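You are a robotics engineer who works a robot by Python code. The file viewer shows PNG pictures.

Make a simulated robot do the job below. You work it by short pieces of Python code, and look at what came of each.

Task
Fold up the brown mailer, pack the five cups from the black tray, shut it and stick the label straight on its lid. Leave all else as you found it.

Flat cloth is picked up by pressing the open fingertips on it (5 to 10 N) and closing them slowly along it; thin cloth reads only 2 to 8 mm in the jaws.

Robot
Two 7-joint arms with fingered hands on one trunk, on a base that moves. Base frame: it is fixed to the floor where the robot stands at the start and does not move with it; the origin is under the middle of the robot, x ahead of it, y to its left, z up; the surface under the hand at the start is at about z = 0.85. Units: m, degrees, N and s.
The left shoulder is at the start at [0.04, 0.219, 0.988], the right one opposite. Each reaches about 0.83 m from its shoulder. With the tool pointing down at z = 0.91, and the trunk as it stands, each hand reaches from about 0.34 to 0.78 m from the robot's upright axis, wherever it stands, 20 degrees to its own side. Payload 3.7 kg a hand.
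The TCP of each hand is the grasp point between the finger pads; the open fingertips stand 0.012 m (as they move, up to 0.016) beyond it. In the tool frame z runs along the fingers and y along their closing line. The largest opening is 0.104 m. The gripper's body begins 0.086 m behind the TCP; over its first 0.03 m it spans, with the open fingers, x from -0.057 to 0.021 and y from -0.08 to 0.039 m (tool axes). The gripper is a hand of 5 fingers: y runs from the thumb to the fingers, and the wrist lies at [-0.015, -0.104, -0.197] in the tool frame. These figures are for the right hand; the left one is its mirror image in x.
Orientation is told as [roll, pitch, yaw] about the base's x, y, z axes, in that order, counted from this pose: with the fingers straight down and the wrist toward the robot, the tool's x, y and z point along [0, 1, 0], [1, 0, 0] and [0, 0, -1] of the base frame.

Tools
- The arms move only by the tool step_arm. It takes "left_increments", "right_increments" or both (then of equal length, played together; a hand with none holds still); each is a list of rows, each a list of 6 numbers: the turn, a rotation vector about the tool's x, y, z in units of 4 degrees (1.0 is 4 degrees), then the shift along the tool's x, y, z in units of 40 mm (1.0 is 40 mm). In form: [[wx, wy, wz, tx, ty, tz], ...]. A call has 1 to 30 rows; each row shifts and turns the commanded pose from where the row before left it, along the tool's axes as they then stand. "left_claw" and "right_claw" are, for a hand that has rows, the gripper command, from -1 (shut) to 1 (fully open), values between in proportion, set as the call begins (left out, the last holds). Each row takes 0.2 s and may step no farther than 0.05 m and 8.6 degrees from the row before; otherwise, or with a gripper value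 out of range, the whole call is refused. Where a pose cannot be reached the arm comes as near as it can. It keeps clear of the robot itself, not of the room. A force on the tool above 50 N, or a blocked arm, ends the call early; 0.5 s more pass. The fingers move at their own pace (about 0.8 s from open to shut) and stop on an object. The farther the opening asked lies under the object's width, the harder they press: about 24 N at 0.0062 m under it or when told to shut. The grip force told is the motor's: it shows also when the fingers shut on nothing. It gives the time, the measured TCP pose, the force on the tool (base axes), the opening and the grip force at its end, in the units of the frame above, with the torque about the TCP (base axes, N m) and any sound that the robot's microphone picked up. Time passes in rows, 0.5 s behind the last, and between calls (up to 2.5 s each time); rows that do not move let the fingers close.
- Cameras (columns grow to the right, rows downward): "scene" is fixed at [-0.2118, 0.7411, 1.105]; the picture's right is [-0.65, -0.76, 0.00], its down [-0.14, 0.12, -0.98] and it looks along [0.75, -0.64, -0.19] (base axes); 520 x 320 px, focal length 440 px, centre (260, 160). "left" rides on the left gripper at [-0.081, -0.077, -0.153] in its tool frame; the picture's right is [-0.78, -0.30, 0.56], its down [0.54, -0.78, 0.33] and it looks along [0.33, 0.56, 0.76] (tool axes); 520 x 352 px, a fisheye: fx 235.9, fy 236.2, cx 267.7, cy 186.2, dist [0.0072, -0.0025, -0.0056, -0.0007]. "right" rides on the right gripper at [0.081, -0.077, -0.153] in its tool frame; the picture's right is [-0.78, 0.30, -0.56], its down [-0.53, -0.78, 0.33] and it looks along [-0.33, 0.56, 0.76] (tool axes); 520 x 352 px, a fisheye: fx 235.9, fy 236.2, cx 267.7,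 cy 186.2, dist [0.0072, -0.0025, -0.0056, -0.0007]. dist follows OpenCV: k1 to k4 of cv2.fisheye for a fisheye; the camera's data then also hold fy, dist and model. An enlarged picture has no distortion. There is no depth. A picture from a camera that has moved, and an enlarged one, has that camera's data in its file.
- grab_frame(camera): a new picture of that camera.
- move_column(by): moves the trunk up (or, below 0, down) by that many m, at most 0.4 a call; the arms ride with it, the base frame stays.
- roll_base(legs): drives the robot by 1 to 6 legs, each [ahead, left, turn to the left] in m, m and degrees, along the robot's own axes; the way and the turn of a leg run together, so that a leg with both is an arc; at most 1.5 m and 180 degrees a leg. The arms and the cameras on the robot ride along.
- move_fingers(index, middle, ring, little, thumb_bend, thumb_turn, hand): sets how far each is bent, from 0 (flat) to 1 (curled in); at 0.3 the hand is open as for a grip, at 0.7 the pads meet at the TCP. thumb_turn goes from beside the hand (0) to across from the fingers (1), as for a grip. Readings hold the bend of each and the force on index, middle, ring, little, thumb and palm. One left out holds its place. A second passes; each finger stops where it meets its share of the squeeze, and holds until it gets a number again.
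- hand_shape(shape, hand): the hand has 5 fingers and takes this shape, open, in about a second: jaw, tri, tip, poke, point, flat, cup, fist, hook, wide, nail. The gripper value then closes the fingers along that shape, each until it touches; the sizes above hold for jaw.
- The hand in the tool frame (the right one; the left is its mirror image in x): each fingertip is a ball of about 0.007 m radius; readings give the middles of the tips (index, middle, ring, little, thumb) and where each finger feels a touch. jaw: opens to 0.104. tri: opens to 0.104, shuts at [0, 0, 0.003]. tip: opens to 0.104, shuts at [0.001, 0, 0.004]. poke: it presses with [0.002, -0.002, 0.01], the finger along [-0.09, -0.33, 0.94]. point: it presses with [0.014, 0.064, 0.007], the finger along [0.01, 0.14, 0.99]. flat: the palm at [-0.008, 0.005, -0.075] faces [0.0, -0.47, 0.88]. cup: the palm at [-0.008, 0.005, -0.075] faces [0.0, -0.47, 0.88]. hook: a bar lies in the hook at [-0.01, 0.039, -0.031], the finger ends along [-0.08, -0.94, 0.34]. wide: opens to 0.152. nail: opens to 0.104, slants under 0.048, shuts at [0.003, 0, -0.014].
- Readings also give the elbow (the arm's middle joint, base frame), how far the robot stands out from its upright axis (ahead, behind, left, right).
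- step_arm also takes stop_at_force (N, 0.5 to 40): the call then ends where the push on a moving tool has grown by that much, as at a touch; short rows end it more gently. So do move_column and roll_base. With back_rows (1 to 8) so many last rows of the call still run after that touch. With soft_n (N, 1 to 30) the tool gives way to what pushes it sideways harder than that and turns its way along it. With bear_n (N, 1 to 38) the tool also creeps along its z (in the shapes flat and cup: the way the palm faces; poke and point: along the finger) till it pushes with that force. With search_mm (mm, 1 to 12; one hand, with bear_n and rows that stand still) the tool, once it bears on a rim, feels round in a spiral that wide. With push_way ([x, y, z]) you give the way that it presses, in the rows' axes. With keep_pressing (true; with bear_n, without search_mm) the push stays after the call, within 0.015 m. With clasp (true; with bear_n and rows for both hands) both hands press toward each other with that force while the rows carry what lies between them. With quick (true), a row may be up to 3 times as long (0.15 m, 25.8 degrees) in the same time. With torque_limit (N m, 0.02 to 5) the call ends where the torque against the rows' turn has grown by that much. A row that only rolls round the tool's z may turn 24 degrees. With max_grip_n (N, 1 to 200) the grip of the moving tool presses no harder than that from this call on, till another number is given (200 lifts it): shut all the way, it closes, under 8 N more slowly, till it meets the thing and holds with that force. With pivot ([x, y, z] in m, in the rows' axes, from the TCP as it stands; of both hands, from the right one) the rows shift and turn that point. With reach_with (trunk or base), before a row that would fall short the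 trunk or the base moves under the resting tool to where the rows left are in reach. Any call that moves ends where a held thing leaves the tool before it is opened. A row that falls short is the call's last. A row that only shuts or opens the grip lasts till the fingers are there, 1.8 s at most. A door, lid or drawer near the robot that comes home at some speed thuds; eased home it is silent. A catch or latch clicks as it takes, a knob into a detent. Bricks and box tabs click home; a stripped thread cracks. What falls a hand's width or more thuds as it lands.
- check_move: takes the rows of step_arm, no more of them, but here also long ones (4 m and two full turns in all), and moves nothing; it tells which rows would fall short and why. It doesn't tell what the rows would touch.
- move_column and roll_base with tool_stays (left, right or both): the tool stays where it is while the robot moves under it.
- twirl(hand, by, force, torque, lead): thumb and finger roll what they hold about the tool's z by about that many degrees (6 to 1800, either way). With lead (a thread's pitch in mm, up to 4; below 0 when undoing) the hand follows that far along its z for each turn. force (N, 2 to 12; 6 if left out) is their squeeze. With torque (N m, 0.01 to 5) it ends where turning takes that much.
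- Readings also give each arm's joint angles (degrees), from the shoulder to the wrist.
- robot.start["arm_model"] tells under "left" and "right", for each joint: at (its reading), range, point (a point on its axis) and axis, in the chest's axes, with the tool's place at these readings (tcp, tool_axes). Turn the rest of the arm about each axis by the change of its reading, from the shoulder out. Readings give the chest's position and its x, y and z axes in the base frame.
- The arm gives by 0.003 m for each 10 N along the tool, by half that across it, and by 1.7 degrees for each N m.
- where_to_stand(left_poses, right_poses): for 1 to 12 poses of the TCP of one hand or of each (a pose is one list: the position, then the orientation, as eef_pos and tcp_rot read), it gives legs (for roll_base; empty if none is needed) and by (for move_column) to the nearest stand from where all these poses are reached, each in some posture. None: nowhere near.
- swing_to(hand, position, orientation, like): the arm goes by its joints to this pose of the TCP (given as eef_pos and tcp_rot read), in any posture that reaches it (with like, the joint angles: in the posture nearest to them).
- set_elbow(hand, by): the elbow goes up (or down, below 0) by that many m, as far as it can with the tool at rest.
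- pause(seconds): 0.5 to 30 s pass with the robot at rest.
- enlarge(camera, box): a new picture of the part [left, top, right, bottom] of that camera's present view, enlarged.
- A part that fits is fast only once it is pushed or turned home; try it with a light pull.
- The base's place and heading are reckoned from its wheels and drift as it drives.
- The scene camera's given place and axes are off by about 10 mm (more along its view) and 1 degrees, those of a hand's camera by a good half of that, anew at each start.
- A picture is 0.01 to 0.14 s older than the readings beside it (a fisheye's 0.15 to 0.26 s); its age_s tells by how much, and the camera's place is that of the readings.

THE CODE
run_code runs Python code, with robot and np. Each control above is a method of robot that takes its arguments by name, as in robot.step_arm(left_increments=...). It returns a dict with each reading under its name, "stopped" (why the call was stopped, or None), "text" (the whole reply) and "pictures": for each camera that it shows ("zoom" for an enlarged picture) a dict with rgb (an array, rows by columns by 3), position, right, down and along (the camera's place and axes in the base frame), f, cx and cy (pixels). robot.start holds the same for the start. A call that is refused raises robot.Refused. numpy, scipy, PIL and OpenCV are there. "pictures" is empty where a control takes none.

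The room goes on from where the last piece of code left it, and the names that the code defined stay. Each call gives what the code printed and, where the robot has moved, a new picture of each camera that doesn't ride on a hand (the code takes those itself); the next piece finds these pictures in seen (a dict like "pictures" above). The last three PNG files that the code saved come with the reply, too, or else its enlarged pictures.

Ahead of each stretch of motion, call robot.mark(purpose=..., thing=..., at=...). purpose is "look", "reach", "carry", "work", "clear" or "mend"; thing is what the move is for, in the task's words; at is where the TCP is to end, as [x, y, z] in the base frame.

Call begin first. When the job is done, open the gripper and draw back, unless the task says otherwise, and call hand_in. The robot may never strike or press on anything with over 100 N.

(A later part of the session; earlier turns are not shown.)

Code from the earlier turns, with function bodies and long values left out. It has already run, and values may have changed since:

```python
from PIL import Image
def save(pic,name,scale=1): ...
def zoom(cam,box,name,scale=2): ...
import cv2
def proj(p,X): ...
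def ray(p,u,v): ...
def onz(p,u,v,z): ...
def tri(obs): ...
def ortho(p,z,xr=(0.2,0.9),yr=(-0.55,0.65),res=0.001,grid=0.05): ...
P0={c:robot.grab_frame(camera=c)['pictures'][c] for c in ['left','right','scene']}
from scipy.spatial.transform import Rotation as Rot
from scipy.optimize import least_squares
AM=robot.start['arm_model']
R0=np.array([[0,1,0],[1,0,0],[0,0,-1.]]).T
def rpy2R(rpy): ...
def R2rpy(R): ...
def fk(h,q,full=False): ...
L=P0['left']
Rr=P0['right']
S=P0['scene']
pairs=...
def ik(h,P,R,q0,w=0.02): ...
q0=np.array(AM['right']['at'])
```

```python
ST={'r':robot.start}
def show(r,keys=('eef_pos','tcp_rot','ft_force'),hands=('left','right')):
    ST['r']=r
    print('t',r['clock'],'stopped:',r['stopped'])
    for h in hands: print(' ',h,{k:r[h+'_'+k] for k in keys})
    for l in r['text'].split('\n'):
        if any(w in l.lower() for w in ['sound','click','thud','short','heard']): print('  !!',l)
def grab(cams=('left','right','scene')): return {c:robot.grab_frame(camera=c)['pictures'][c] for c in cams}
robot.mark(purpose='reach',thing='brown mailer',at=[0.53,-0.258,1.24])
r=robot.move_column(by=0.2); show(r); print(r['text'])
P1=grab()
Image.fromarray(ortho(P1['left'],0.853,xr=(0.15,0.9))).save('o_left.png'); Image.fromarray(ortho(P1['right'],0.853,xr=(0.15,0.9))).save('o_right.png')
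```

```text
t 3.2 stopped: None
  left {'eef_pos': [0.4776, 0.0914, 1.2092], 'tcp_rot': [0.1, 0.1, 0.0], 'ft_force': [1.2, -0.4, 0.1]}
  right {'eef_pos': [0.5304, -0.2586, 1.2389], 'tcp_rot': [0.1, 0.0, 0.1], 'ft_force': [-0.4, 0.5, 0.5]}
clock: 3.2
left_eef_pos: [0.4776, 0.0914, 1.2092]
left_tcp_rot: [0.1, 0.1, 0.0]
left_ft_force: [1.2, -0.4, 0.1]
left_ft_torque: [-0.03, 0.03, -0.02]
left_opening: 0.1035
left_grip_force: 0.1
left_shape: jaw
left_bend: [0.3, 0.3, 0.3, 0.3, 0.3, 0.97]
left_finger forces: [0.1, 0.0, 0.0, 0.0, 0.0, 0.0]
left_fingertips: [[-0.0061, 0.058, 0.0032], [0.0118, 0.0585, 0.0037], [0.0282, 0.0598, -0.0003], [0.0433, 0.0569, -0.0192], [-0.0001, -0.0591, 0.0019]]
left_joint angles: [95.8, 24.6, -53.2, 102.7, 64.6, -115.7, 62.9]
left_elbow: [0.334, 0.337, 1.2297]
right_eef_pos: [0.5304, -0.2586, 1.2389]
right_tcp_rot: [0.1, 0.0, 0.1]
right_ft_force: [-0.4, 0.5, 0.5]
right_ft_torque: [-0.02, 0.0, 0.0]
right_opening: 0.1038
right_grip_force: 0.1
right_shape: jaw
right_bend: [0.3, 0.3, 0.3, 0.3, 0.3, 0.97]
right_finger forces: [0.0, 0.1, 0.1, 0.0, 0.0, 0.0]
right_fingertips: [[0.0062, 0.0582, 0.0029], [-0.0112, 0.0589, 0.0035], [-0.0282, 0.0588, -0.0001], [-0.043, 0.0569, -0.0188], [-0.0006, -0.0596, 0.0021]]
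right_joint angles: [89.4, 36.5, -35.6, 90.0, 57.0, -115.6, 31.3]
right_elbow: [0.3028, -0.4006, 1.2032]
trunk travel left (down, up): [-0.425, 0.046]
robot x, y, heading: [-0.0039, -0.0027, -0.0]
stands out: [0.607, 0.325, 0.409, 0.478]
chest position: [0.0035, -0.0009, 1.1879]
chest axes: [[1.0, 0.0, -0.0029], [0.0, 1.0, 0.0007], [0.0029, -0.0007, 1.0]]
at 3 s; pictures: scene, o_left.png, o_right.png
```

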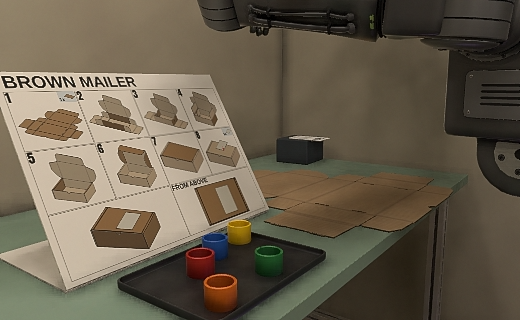

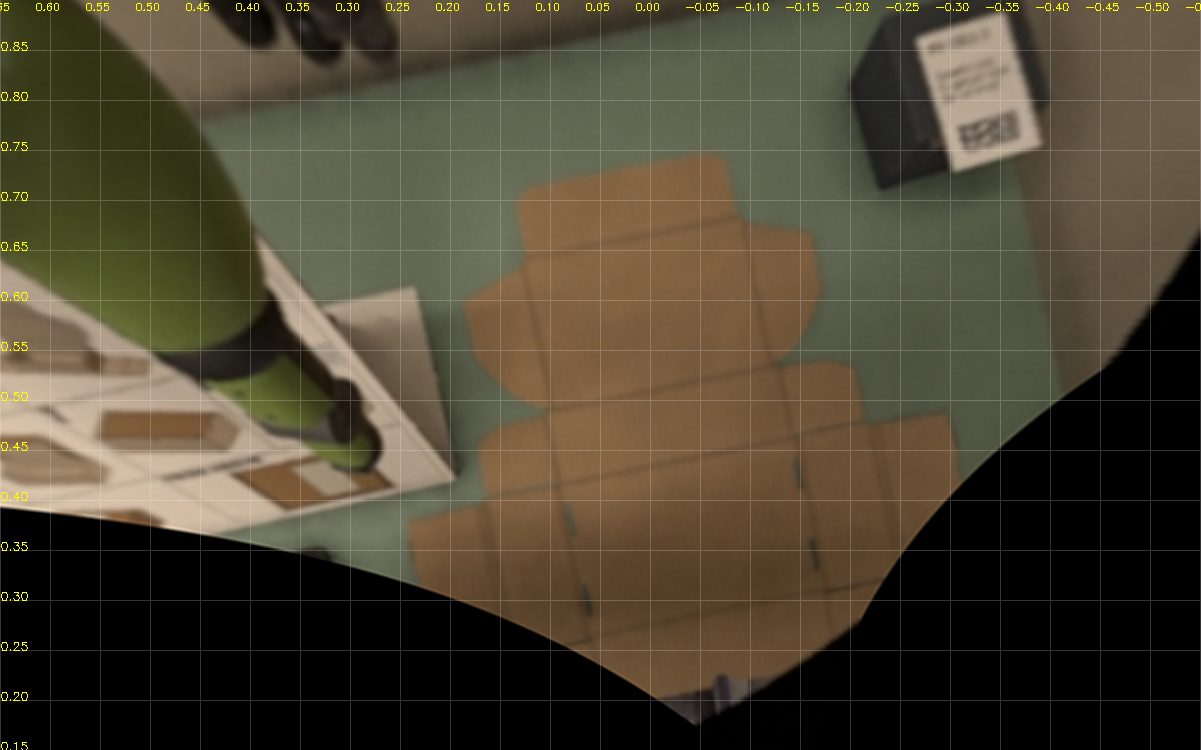

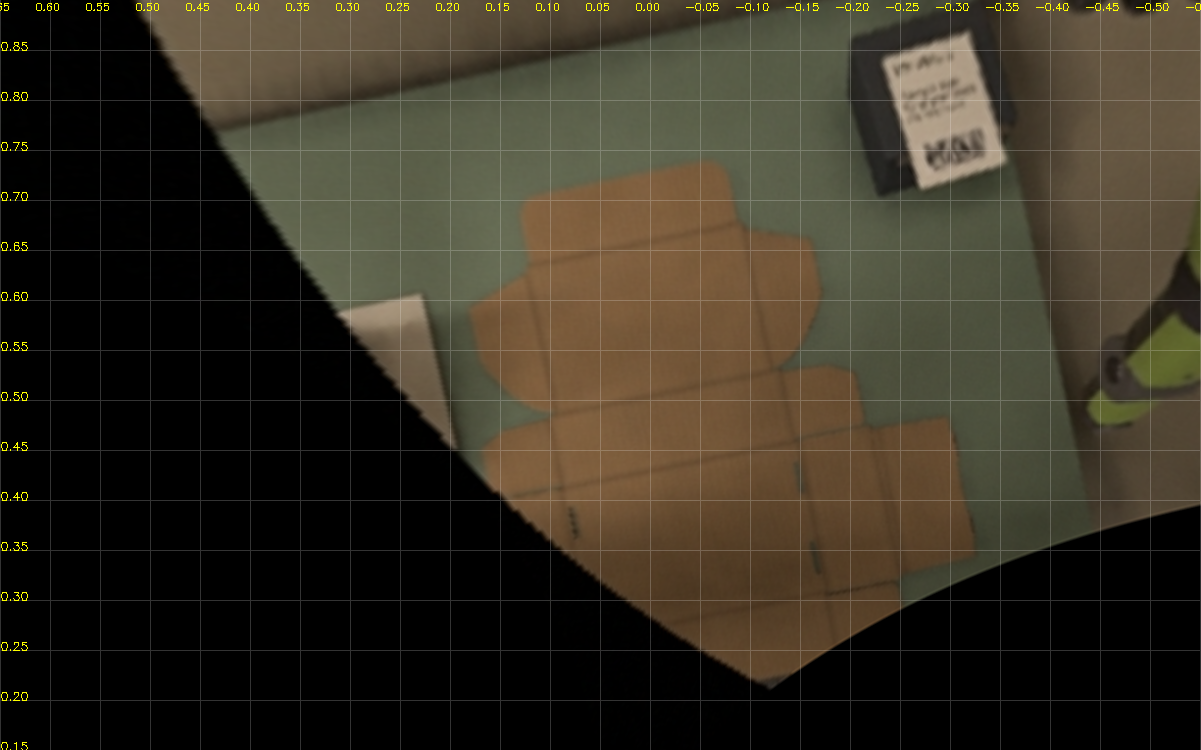

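```python
Z1a=zoom('scene',[240,160,350,228],'z1.png')
Z1b=zoom('scene',[340,165,470,245],'z2.png')
Z1c=zoom('scene',[165,80,300,175],'z3.png')
```

```text
at 3 s; pictures: z1.png, z2.png, z3.png
```

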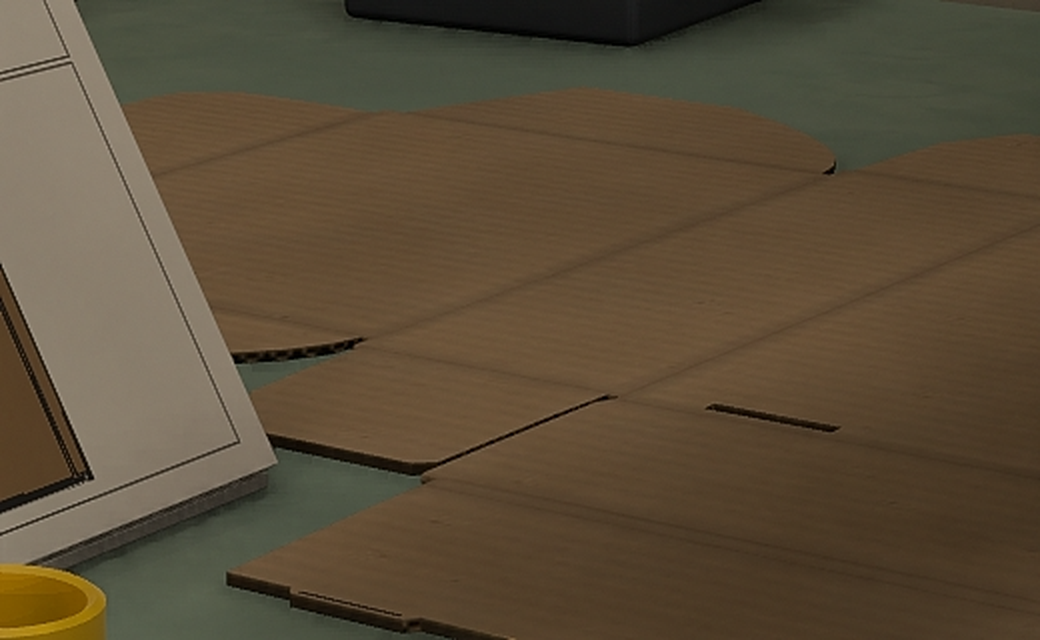

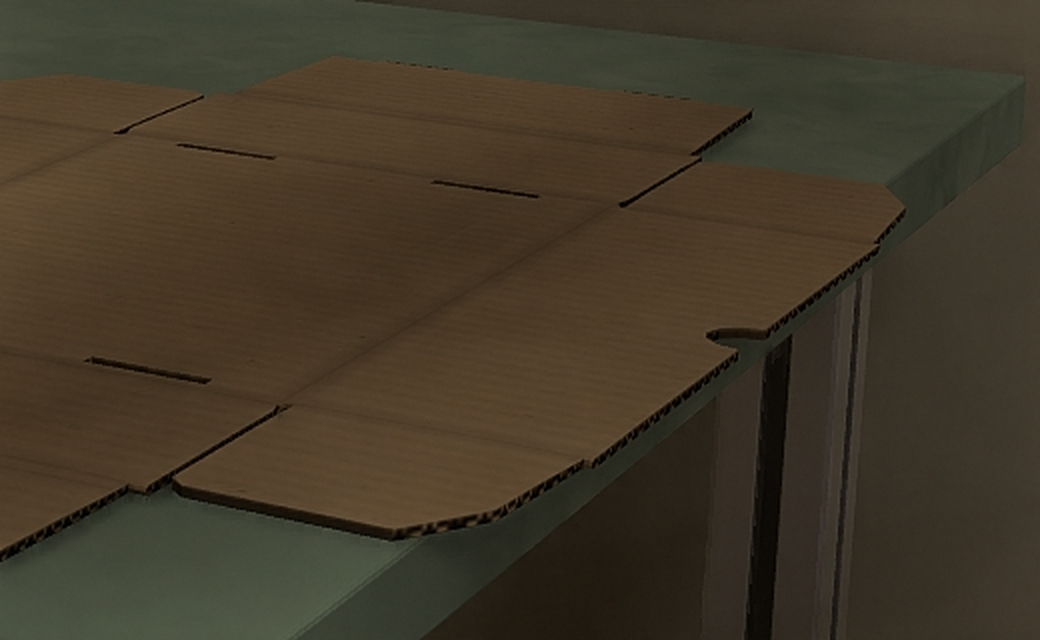

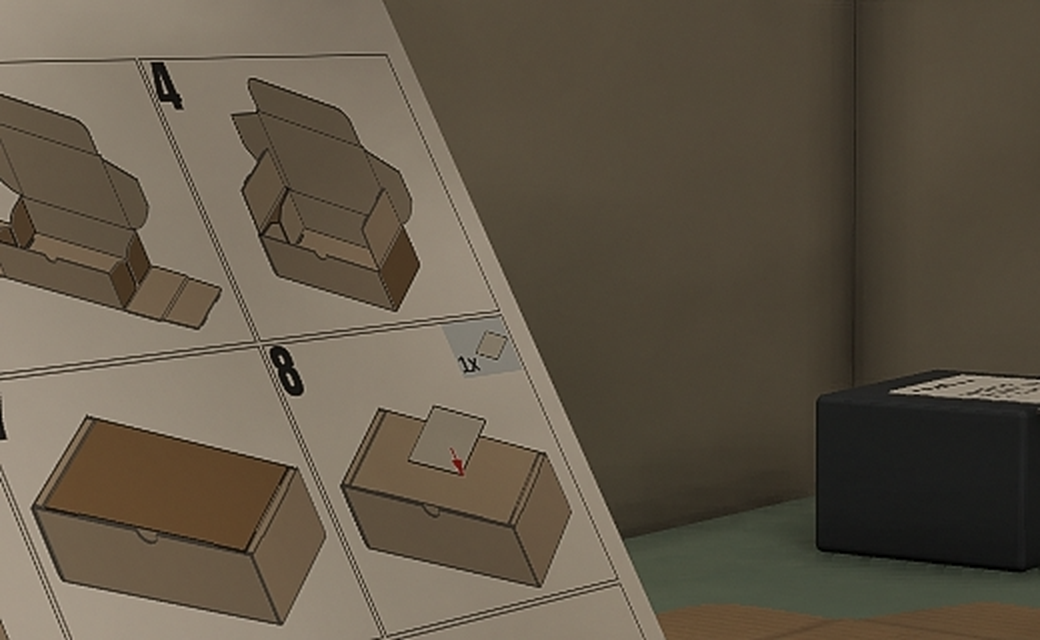

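```python
def tiles(cam,pts,base,size=110):
    # enlarged tiles covering projected pts
    uv=proj(base,np.array(pts)); H,W=base['rgb'].shape[:2]
    uv=uv[uv[:,0]>-1e3]
    u0,v0=np.clip(uv.min(0)-5,0,[W,H]); u1,v1=np.clip(uv.max(0)+5,0,[W,H])
    out=[]
    nu=max(1,int(np.ceil((u1-u0)/(size*0.8)))); nv=max(1,int(np.ceil((v1-v0)/(size*0.8))))
    for i in range(nu):
        for j in range(nv):
            cu=u0+(i+.5)*(u1-u0)/nu; cv=v0+(j+.5)*(v1-v0)/nv
            a=int(np.clip(cu-size/2,0,W-size)); b=int(np.clip(cv-size/2,0,H-size))
            try: out.append(robot.enlarge(camera=cam,box=[a,b,a+size,b+size])['pictures']['zoom'])
            except Exception as e: print('tile',e)
    return out
def render(pics,X):
    # X: HxWx3 world points
    best=np.full(X.shape[:2],1e9); out=np.zeros(X.shape[:2]+(3,),np.uint8)
    for p in pics:
        uv=proj(p,X).astype(np.float32); H,W=p['rgb'].shape[:2]
        d=np.maximum(abs(uv[...,0]-W/2)/(W/2),abs(uv[...,1]-H/2)/(H/2))
        ok=(d<0.995)
        if p.get('model')=='fisheye' or p['f']==440: d=d+10
        im=cv2.remap(p['rgb'],uv[...,0],uv[...,1],cv2.INTER_CUBIC)
        m=ok&(d<best); out[m]=im[m]; best[m]=d[m]
    return out
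class Fr:
    def __init__(s,o,yaw): s.o=np.array(o,float); s.yaw=yaw; s.R=Rot.from_euler('z',yaw,degrees=True).as_matrix()
    def w(s,p): return np.asarray(p,float)@s.R.T+s.o
    def l(s,p): return (np.asarray(p,float)-s.o)@s.R
def top(pics,F,z,xr,yr,res,name=None,grid=0.05,gain=1.5):
    xs=np.arange(xr[1],xr[0],-res); ys=np.arange(yr[1],yr[0],-res)
    XX,YY=np.meshgrid(xs,ys,indexing='ij')
    im=render(pics,F.w(np.stack([XX,YY,np.full_like(XX,z)],-1)))
    im=np.clip(im*gain,0,255).astype(np.uint8)
    if grid:
        for x in np.arange(np.ceil(xr[0]/grid)*grid,xr[1],grid):
            r=int(round((xr[1]-x)/res)); cv2.putText(im,'%.2f'%x,(0,r),0,0.4,(255,255,0),1)
            for y in np.arange(np.ceil(yr[0]/grid)*grid,yr[1],grid):
                c=int(round((yr[1]-y)/res)); cv2.drawMarker(im,(c,r),(0,255,255),0,5,1)
        for y in np.arange(np.ceil(yr[0]/grid)*grid,yr[1],grid):
            c=int(round((yr[1]-y)/res)); cv2.putText(im,'%.2f'%y,(c-15,10),0,0.35,(255,255,0),1)
    if name: Image.fromarray(im).save(name)
    return im
T0=Fr([0.36,-0.045,0.85],11)
reg=[T0.w([x,y,0]) for x in np.linspace(-0.16,0.39,8) for y in np.linspace(-0.29,0.29,8)]
T1={c:tiles(c,reg,P1[c],110 if c!='scene' else 90) for c in P1}
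print({c:len(T1[c]) for c in T1})
for c in T1: top(T1[c],T0,0.003,(-0.2,0.4),(-0.3,0.3),0.0005,'t_'+c+'.png')
```

```text
{'left': 16, 'right': 12, 'scene': 10}
at 3 s; pictures: t_left.png, t_right.png, t_scene.png
```

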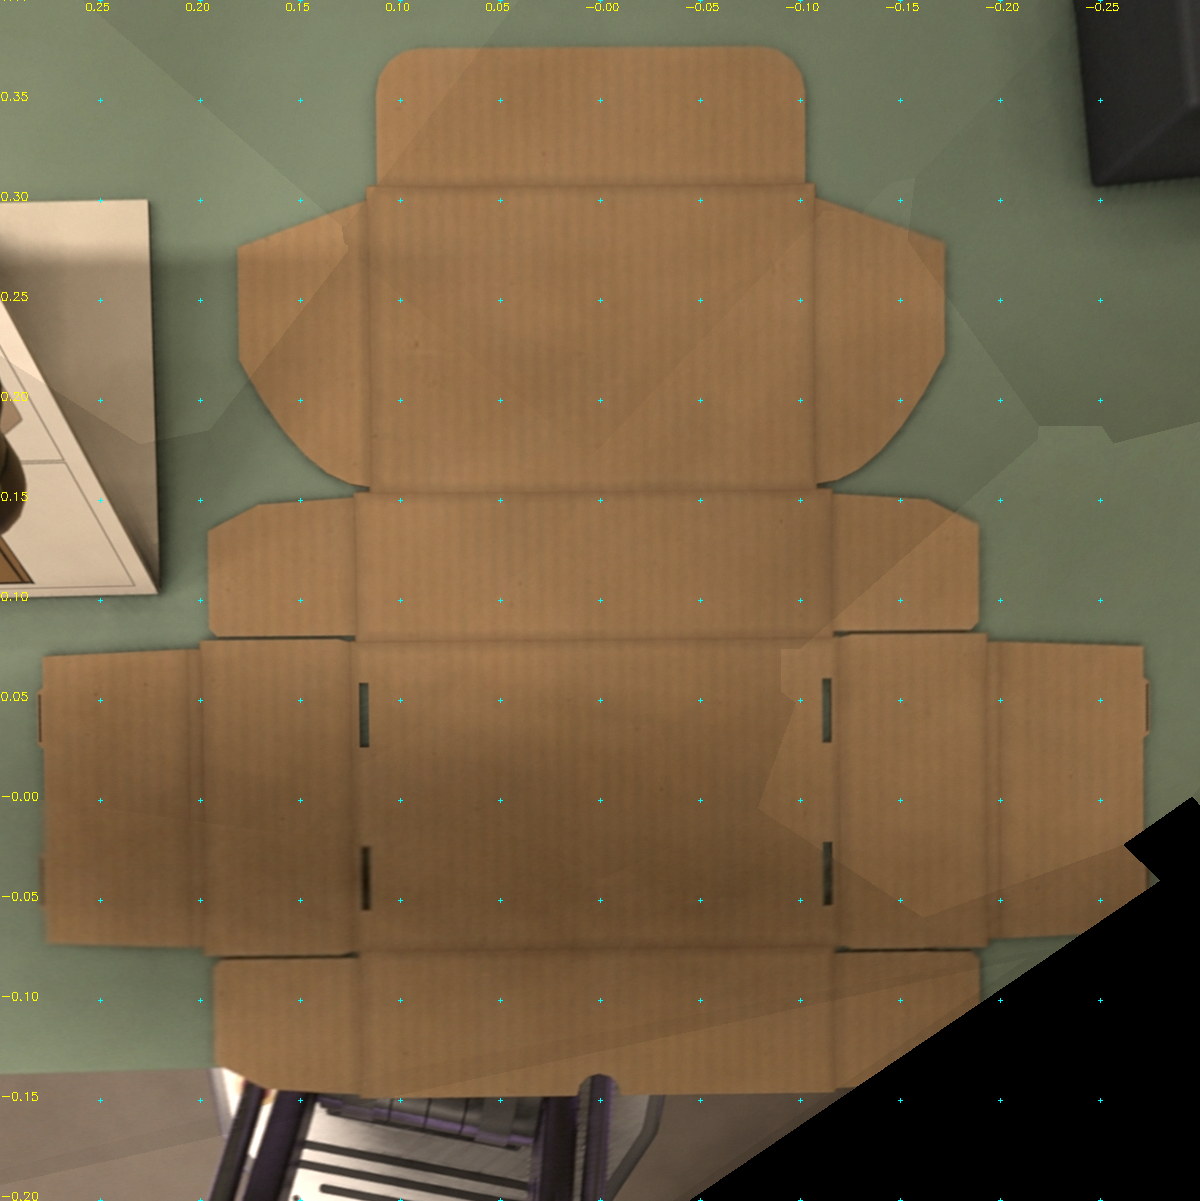

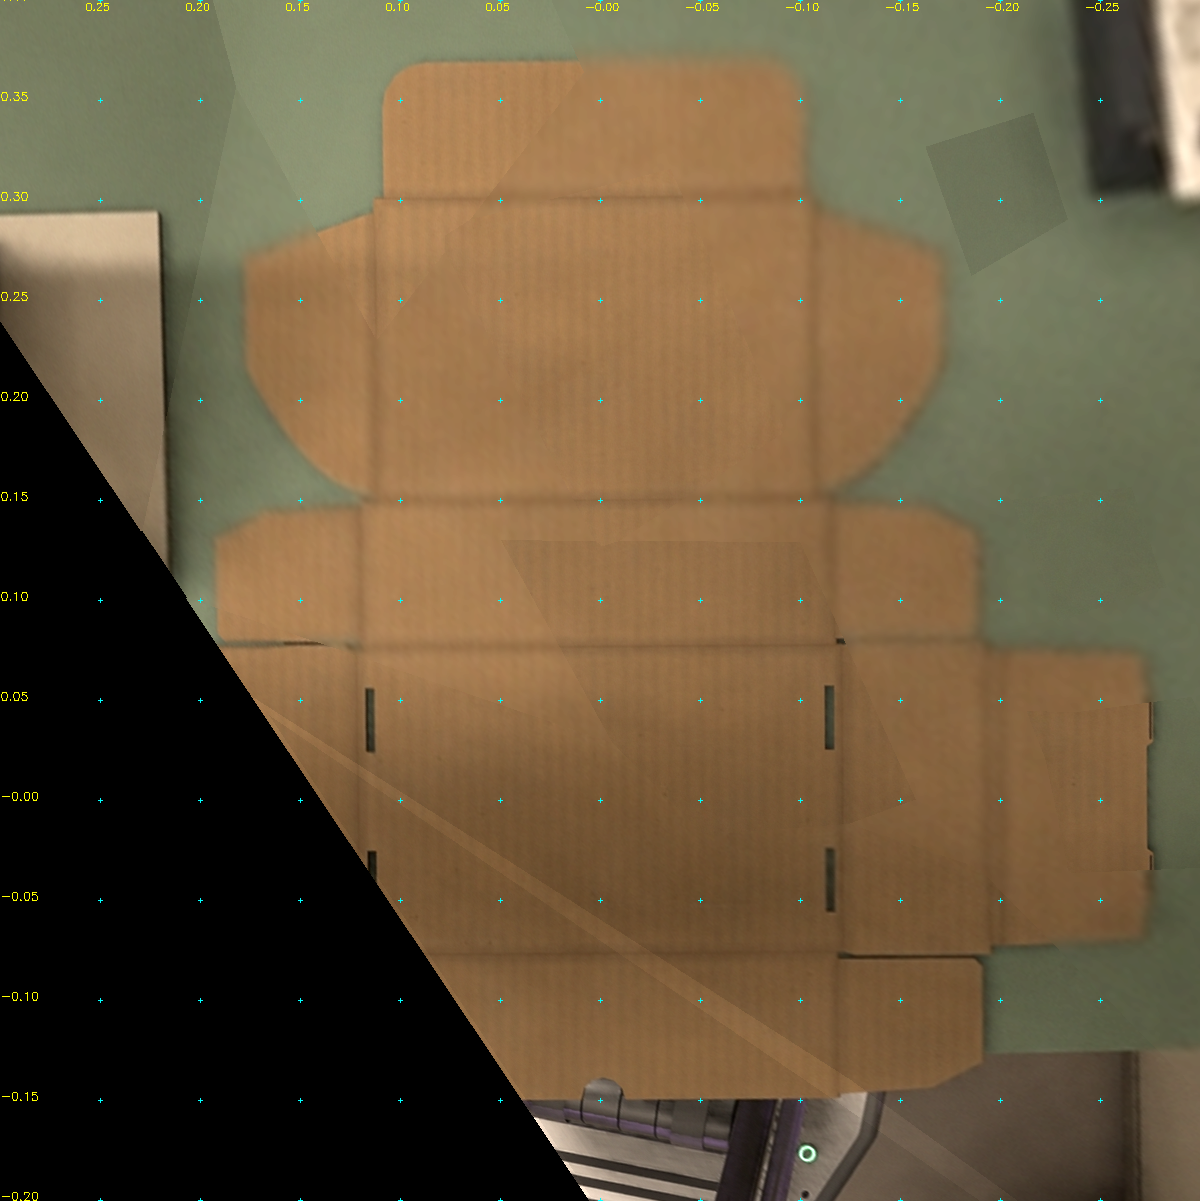

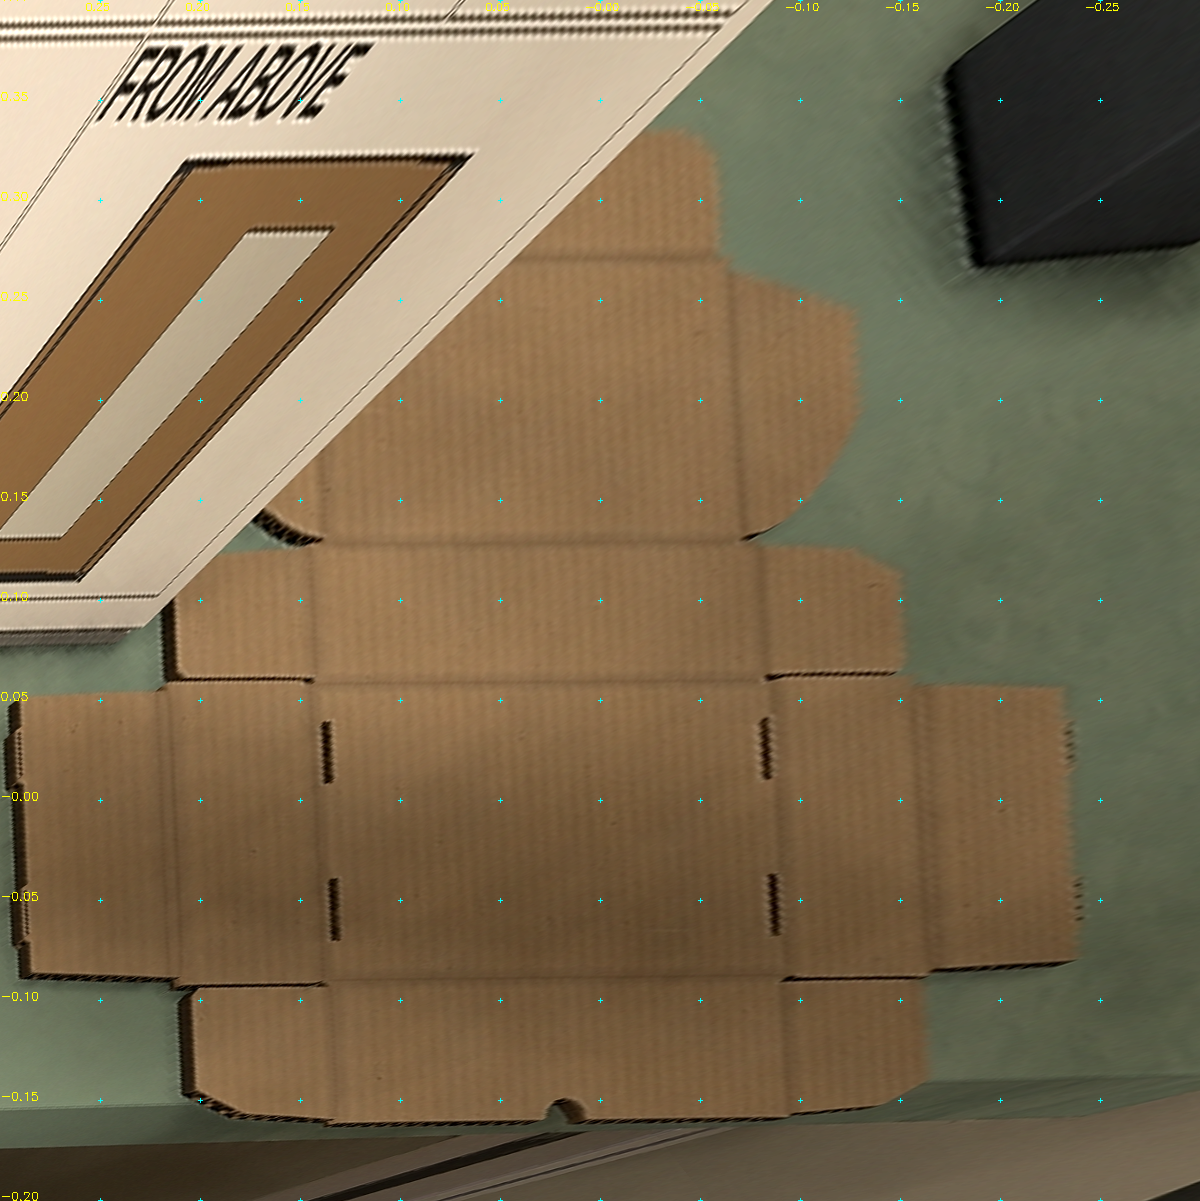

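```python
def o2w(c,r): return T0.w([0.4-r*0.0005,0.3-c*0.0005,0.003])
obs={
'sBL':dict(left=(364,715),right=(370.5,720),scene=(327,752)),
'sFL':dict(left=(366,878),scene=(334,909)),
'sBR':dict(left=(827,710),right=(829,717),scene=(766,748)),
'sFR':dict(left=(827.5,873),right=(830,880),scene=(773,905)),
'cBL':dict(left=(355,638),scene=(313,680)),
'cFL':dict(left=(357,955),scene=(326,984)),
'cBR':dict(left=(835,634),right=(837,641),scene=(768,678)),
'cFR':dict(left=(836,949),right=(839,956),scene=(786,980)),
'LiB':dict(left=(43,657),scene=(19,699)),
'LiF':dict(left=(46,943),scene=(31,972)),
'RiB':dict(left=(1143,646),right=(1145,654),scene=(1063,688)),
'RiF':dict(right=(1147,937),scene=(1080,960)),
'lidR':dict(left=(814,184),right=(815,195),scene=(727,259)),
'lidL':dict(left=(367,187),right=(374,198)),
'dustR':dict(left=(944,242),right=(944,253),scene=(857,311)),
'hingeR':dict(left=(817,487),scene=(745,539)),
'hingeL':dict(left=(370,489),scene=(322,542)),
'fwL':dict(left=(360,1099),scene=(334,1122)),
'fwR':dict(left=(836,1093),right=(839,1097),scene=(792,1112)),
'earBR':dict(left=(979,524),right=(979,532),scene=(901,571)),
'earFL':dict(left=(215,1065),scene=(194,1093)),
'disp':dict(left=(1093,186),right=(1092,195),scene=(978,267)),
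'board':dict(left=(158,594),scene=(144,627)),
'foot':dict(left=(148,200),right=(159,211)),
}
def camR(p): return np.array([p['right'],p['down'],p['along']]).T
def adj(p,d):
    Rc=camR(p); q=dict(p); Rn=Rc@Rot.from_rotvec(d[3:]).as_matrix()
    q['position']=np.asarray(p['position'])+Rc@d[:3]; q['right'],q['down'],q['along']=Rn.T
    return q
names=list(obs); cams=['left','right','scene']
O=[]
for i,n in enumerate(names):
    for c,cr in obs[n].items(): O.append((i,c,proj(P1[c],o2w(*cr))))
# add first pictures
for n,(a,b) in {'lidR':((732,177),(307,245)),'cBR':((966,330),(217,513)),'disp':((826,86),(453,313)),'dustR':((806,144),(365,302))}.items():
    pass
X0=np.array([o2w(*list(obs[n].values())[0]) for n in names])
def res(x):
    D={c:x[6*k:6*k+6] for k,c in enumerate(cams)}; X=x[18:].reshape(-1,3)
    C={c:adj(P1[c],D[c]) for c in cams}
    r=[(proj(C[c],X[i])-uv)/0.25 for i,c,uv in O]
    r+=[D['left']/np.array([.003]*3+[.006]*3),D['right']/np.array([.003]*3+[.006]*3),D['scene']/np.array([.008,.008,.015]+[.012]*3)]
    r+=[(X[:8,2]-X[:8,2].mean())/0.0002,[(X[:8,2].mean()-0.853)/0.003]]
    return np.concatenate(r)
s=least_squares(res,np.r_[np.zeros(18),X0.ravel()],loss='soft_l1')
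CAL={c:s.x[6*k:6*k+6] for k,c in enumerate(cams)}; print(CAL, s.cost)
Xs=s.x[18:].reshape(-1,3)
for n,X in zip(names,Xs): print(n,T0.l(X))
```

```text
{'left': array([ 0.002 ,  0.001 ,  0.0004, -0.0048,  0.0033, -0.0013]), 'right': array([ 0.0008, -0.0009, -0.0006,  0.0001, -0.0021, -0.0011]), 'scene': array([-0.0069,  0.0002, -0.0014,  0.0098,  0.005 ,  0.006 ])} 11.170417390531831
sBL [0.039  0.1163 0.0035]
sFL [-0.0427  0.1154  0.0035]
sBR [ 0.0415 -0.1139  0.0035]
sFR [-0.0401 -0.1146  0.0035]
cBL [0.0771 0.1213 0.0035]
cFL [-0.0812  0.1199  0.0035]
cBR [ 0.0793 -0.1178  0.0035]
cFR [-0.0784 -0.1192  0.0035]
LiB [0.0666 0.276  0.0038]
LiF [-0.0757  0.2744  0.0039]
RiB [ 0.0734 -0.2716  0.0037]
RiF [-0.0689 -0.2733  0.0036]
lidR [ 0.3027 -0.1065  0.0033]
lidL [0.3022 0.116  0.0001]
dustR [ 0.2735 -0.171   0.0041]
hingeR [ 0.1525 -0.1085  0.0035]
hingeL [0.1507 0.1137 0.0033]
fwL [-0.1528  0.1183  0.0033]
fwR [-0.1488 -0.119   0.0039]
earBR [ 0.1343 -0.1888  0.004 ]
earFL [-0.1372  0.1903  0.0031]
disp [ 0.3029 -0.2455  0.0022]
board [0.0981 0.218  0.0068]
foot [ 0.2968  0.2264 -0.0028]
at 3 s; pictures: none, as the robot has not moved
```

```python
robot.mark(purpose='reach',thing='brown mailer',at=[0.385,-0.30,1.24])
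r=robot.roll_base(legs=[[-0.2,-0.1355,11.6]]); show(r); print(r['robot x, y, heading'],r['chest position'],r['chest axes'],r['stands out'])
def cal(p,c): return adj(p,CAL[c])
def grabc(cams=('left','right','scene')): return {c:cal(robot.grab_frame(camera=c)['pictures'][c],c) for c in cams}
P2=grab()
T=Fr(T0.w([-0.0006,0.0008,0]),11.6)
reg=[T.w([x,y,0]) for x in np.linspace(-0.16,0.39,8) for y in np.linspace(-0.29,0.29,8)]
def calz(z,base,c):
    # apply camera calibration to an enlarged picture
    Rb=camR(base); d=CAL[c]; Rn=Rb@Rot.from_rotvec(d[3:]).as_matrix()@Rb.T
    q=dict(z); q['position']=np.asarray(z['position'])+Rb@d[:3]
    for k in ['right','down','along']: q[k]=Rn@np.asarray(z[k])
    return q
def ctiles(c,reg,size=110):
    b=robot.grab_frame(camera=c)['pictures'][c]
    return [calz(z,b,c) for z in tiles(c,reg,b,size)]+[cal(b,c)]
T2={c:ctiles(c,reg) for c in ['left','right']}
for c in T2: top(T2[c],T,0.0035,(-0.2,0.4),(-0.3,0.3),0.0005,'t_'+c+'.png')
```

```text
t 8.9 stopped: stopped in leg 1: the robot was blocked (the scanner: something stands in the base's way); the commanded pose is now the measured one
  left {'eef_pos': [0.3406, 0.0558, 1.2098], 'tcp_rot': [0.1, 0.1, 7.4], 'ft_force': [-0.7, 0.6, 0.3]}
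  right {'eef_pos': [0.4358, -0.2857, 1.2401], 'tcp_rot': [0.0, 0.0, 7.3], 'ft_force': [-0.9, 0.9, 0.1]}
[-0.1235, -0.1001, 7.6] [-0.1207, -0.0956, 1.188] [[0.9918, 0.1281, -0.0028], [-0.1281, 0.9918, 0.0006], [0.0029, -0.0003, 1.0]] [0.607, 0.325, 0.409, 0.478]
at 9 s; pictures: scene, t_left.png, t_right.png
```

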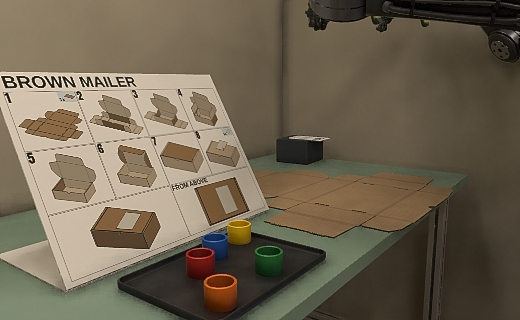

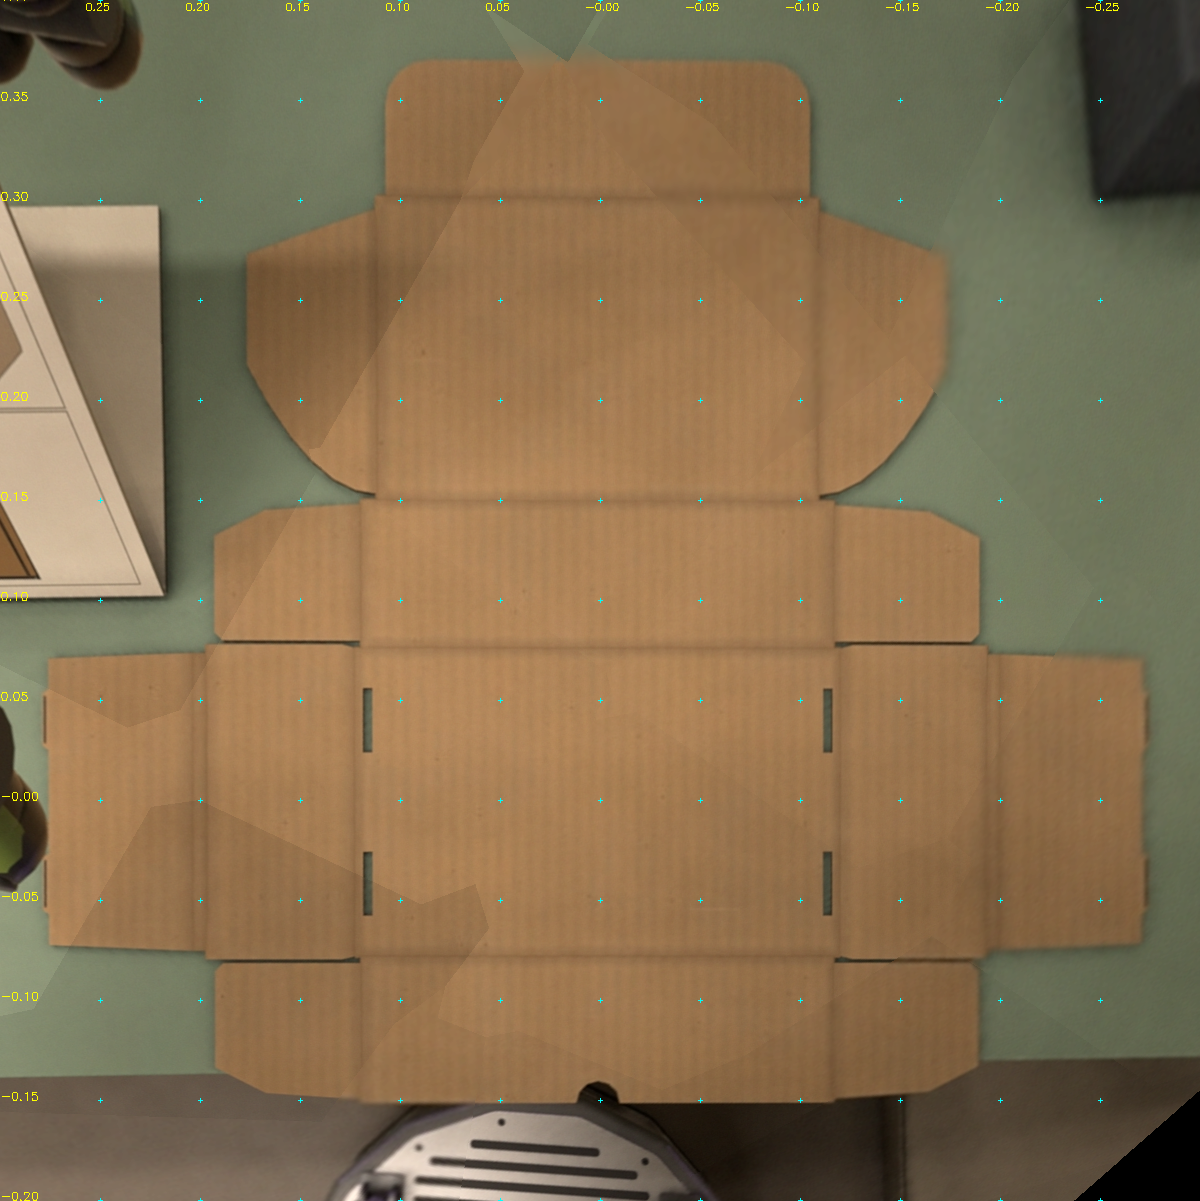

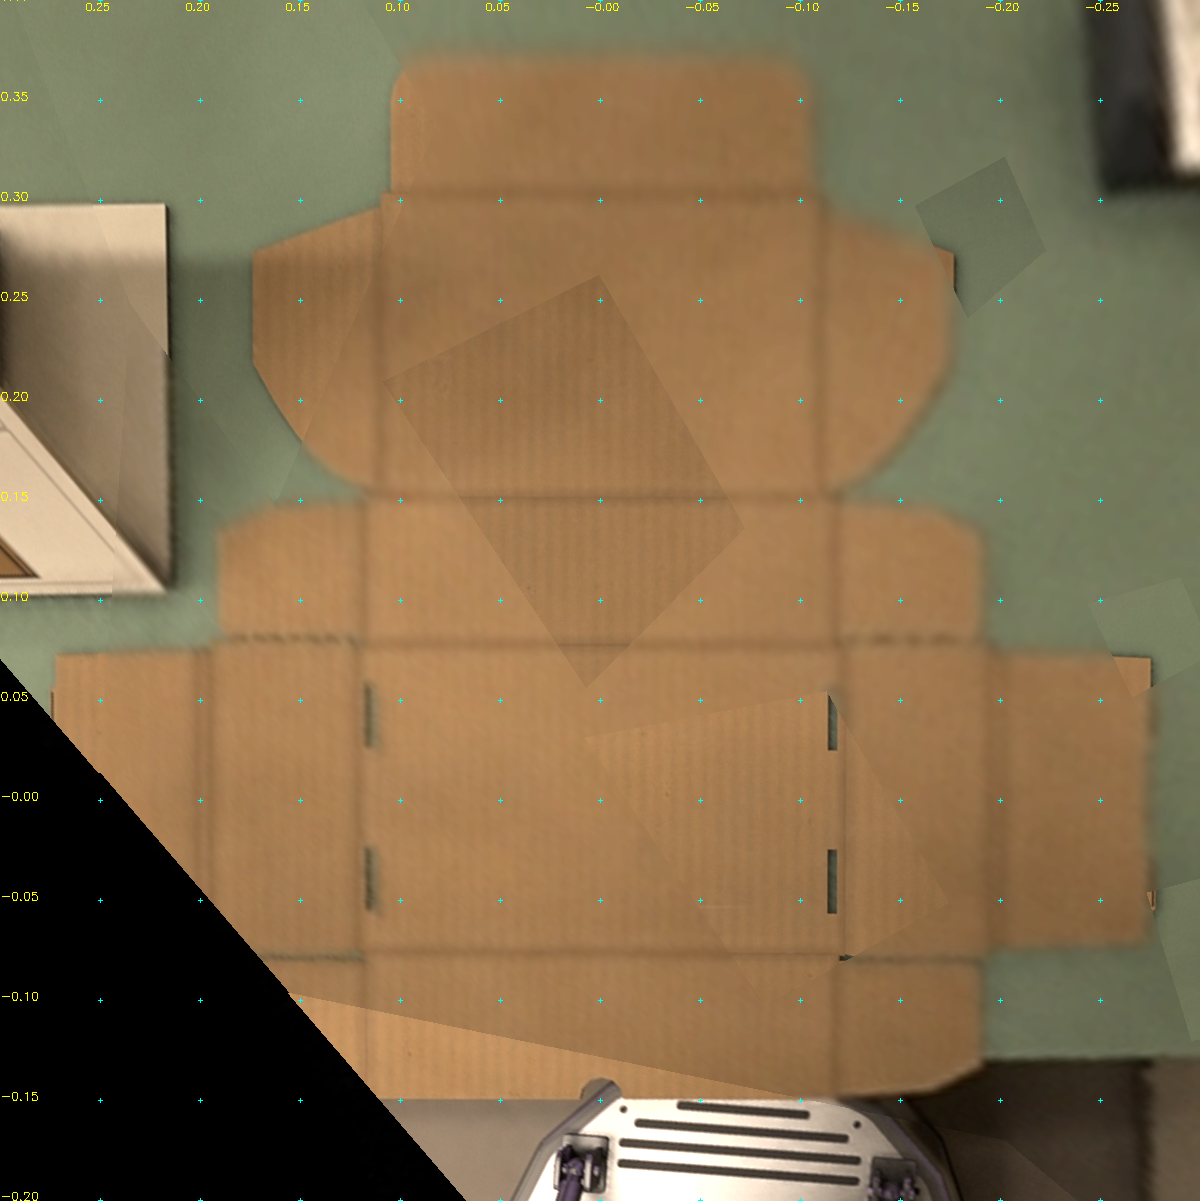

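```python
print(r['text'][:600])
save(P2['left'],'left.png',2); save(P2['right'],'right.png',2)
zoom('scene',[330,180,520,320],'z1.png')
print(T.l([-0.1235,-0.1001,0]))
```

```text
clock: 8.9
left_eef_pos: [0.3406, 0.0558, 1.2098]
left_tcp_rot: [0.1, 0.1, 7.4]
left_ft_force: [-0.7, 0.6, 0.3]
left_ft_torque: [-0.02, 0.01, 0.0]
left_opening: 0.1039
left_grip_force: 0.0
left_shape: jaw
left_bend: [0.3, 0.3, 0.3, 0.3, 0.3, 0.97]
left_finger forces: [0.0, 0.0, 0.0, 0.1, 0.0, 0.1]
left_fingertips: [[-0.0061, 0.058, 0.0032], [0.0118, 0.0585, 0.0037], [0.0282, 0.0598, -0.0003], [0.0433, 0.0569, -0.0192], [-0.0001, -0.0591, 0.0019]]
left_joint angles: [95.9, 24.6, -53.2, 102.6, 64.6, -115.7, 62.8]
left_elbow: [0.163, 0.2808, 1.2283]
right_eef_pos: [0.4358, -0.2857, 1.2401]
right_
[-0.4841  0.0424 -0.85  ]
at 9 s; pictures: left.png, right.png, z1.png
```

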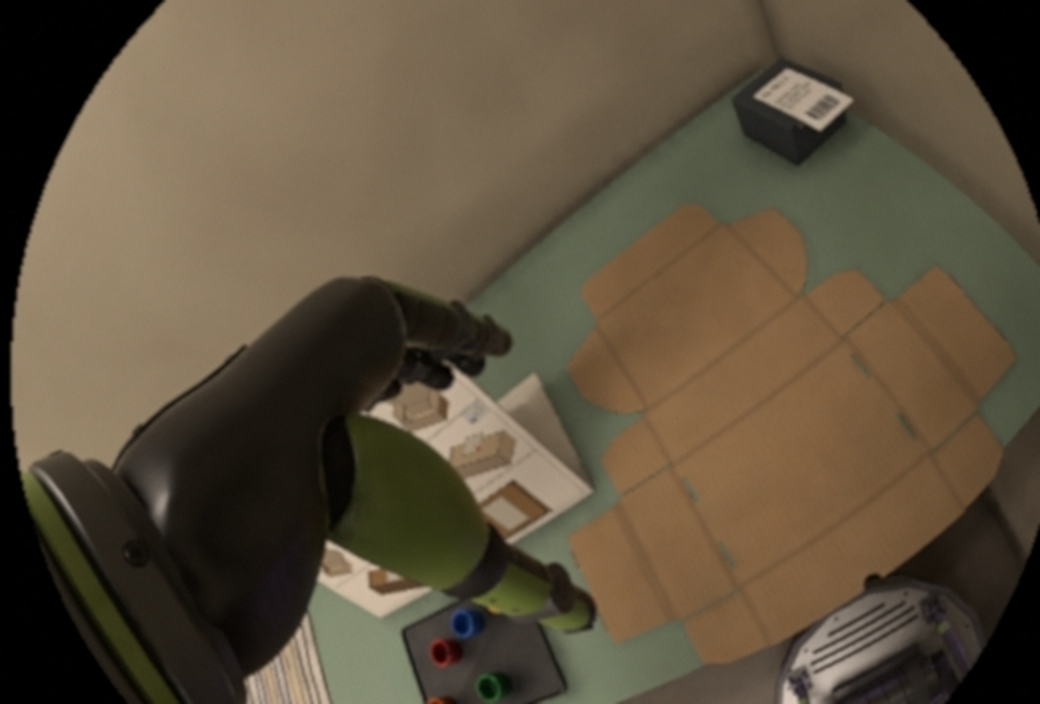

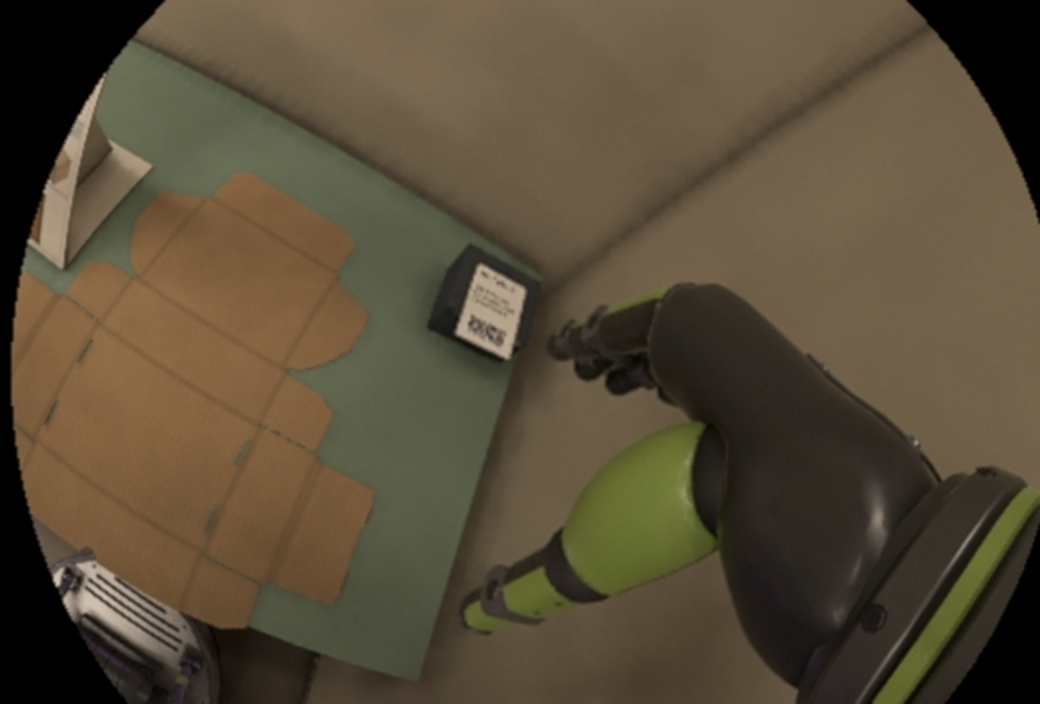

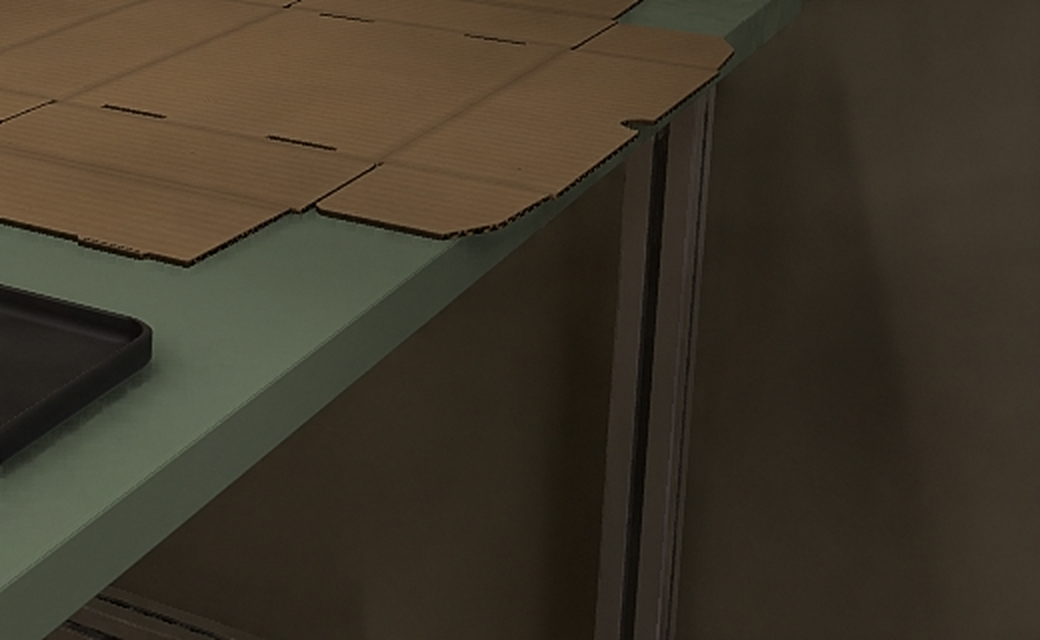

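```python
def vline(obs):
    A=[];b=[]
    for p,u,v in obs:
        w=ray(p,u,v)[:2]; w/=np.linalg.norm(w); n=np.array([-w[1],w[0]]); A.append(n); b.append(n@p['position'][:2])
    x=np.linalg.lstsq(np.array(A),np.array(b),rcond=None)[0]; return T.l([x[0],x[1],0.85]),np.array(A)@x-b
c2={c:cal(P2[c],c) for c in P2}; c0={c:cal(P0[c],c) for c in P0}; c1={c:cal(P1[c],c) for c in P1}
Zc=calz(Z1c,P1['scene'],'scene')
print('corner',vline([(c2['right'],700/2,178/2),(c2['right'],900/2,42/2),(c2['left'],770/2,30/2),(c0['right'],760/2,128/2),(Zc,855/2,200/2)]))
print('table FR corner',T.l(onz(c2['right'],418/2,681/2,0.85)),'BR',T.l(onz(c2['right'],543/2,273/2,0.85)))
print('floor line',T.l(onz(c2['right'],316/2,660/2,0.0)),T.l(onz(c2['left'],1010/2,530/2,0.0)))
print('elbows',T.l(r['right_elbow']),T.l(r['left_elbow']))
print('board top R',T.l(tri([(c0['left'],167/2,373/2),(c1['scene'],210,75)])[0]))
zl=calz(zoom('left',[355,15,440,95],'z1.png'),P2['left'],'left')
zr=calz(zoom('right',[200,110,285,190],'z2.png'),P2['right'],'right')
zt=calz(zoom('left',[190,280,300,352],'z3.png'),P2['left'],'left')
```

```text
corner (array([ 0.5192, -0.429 ,  0.    ]), array([-0.0019,  0.0008, -0.0014,  0.0024, -0.    ]))
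table FR corner [-0.127  -0.3971  0.    ] BR [ 0.518 -0.39   0.   ]
floor line [-0.2863 -0.4478 -0.85  ] [-0.4067 -0.4479 -0.85  ]
elbows [-0.212  -0.374   0.3544] [-0.1269  0.358   0.3783]
board top R [0.2519 0.2186 0.2697]
at 9 s; pictures: z1.png, z2.png, z3.png
```

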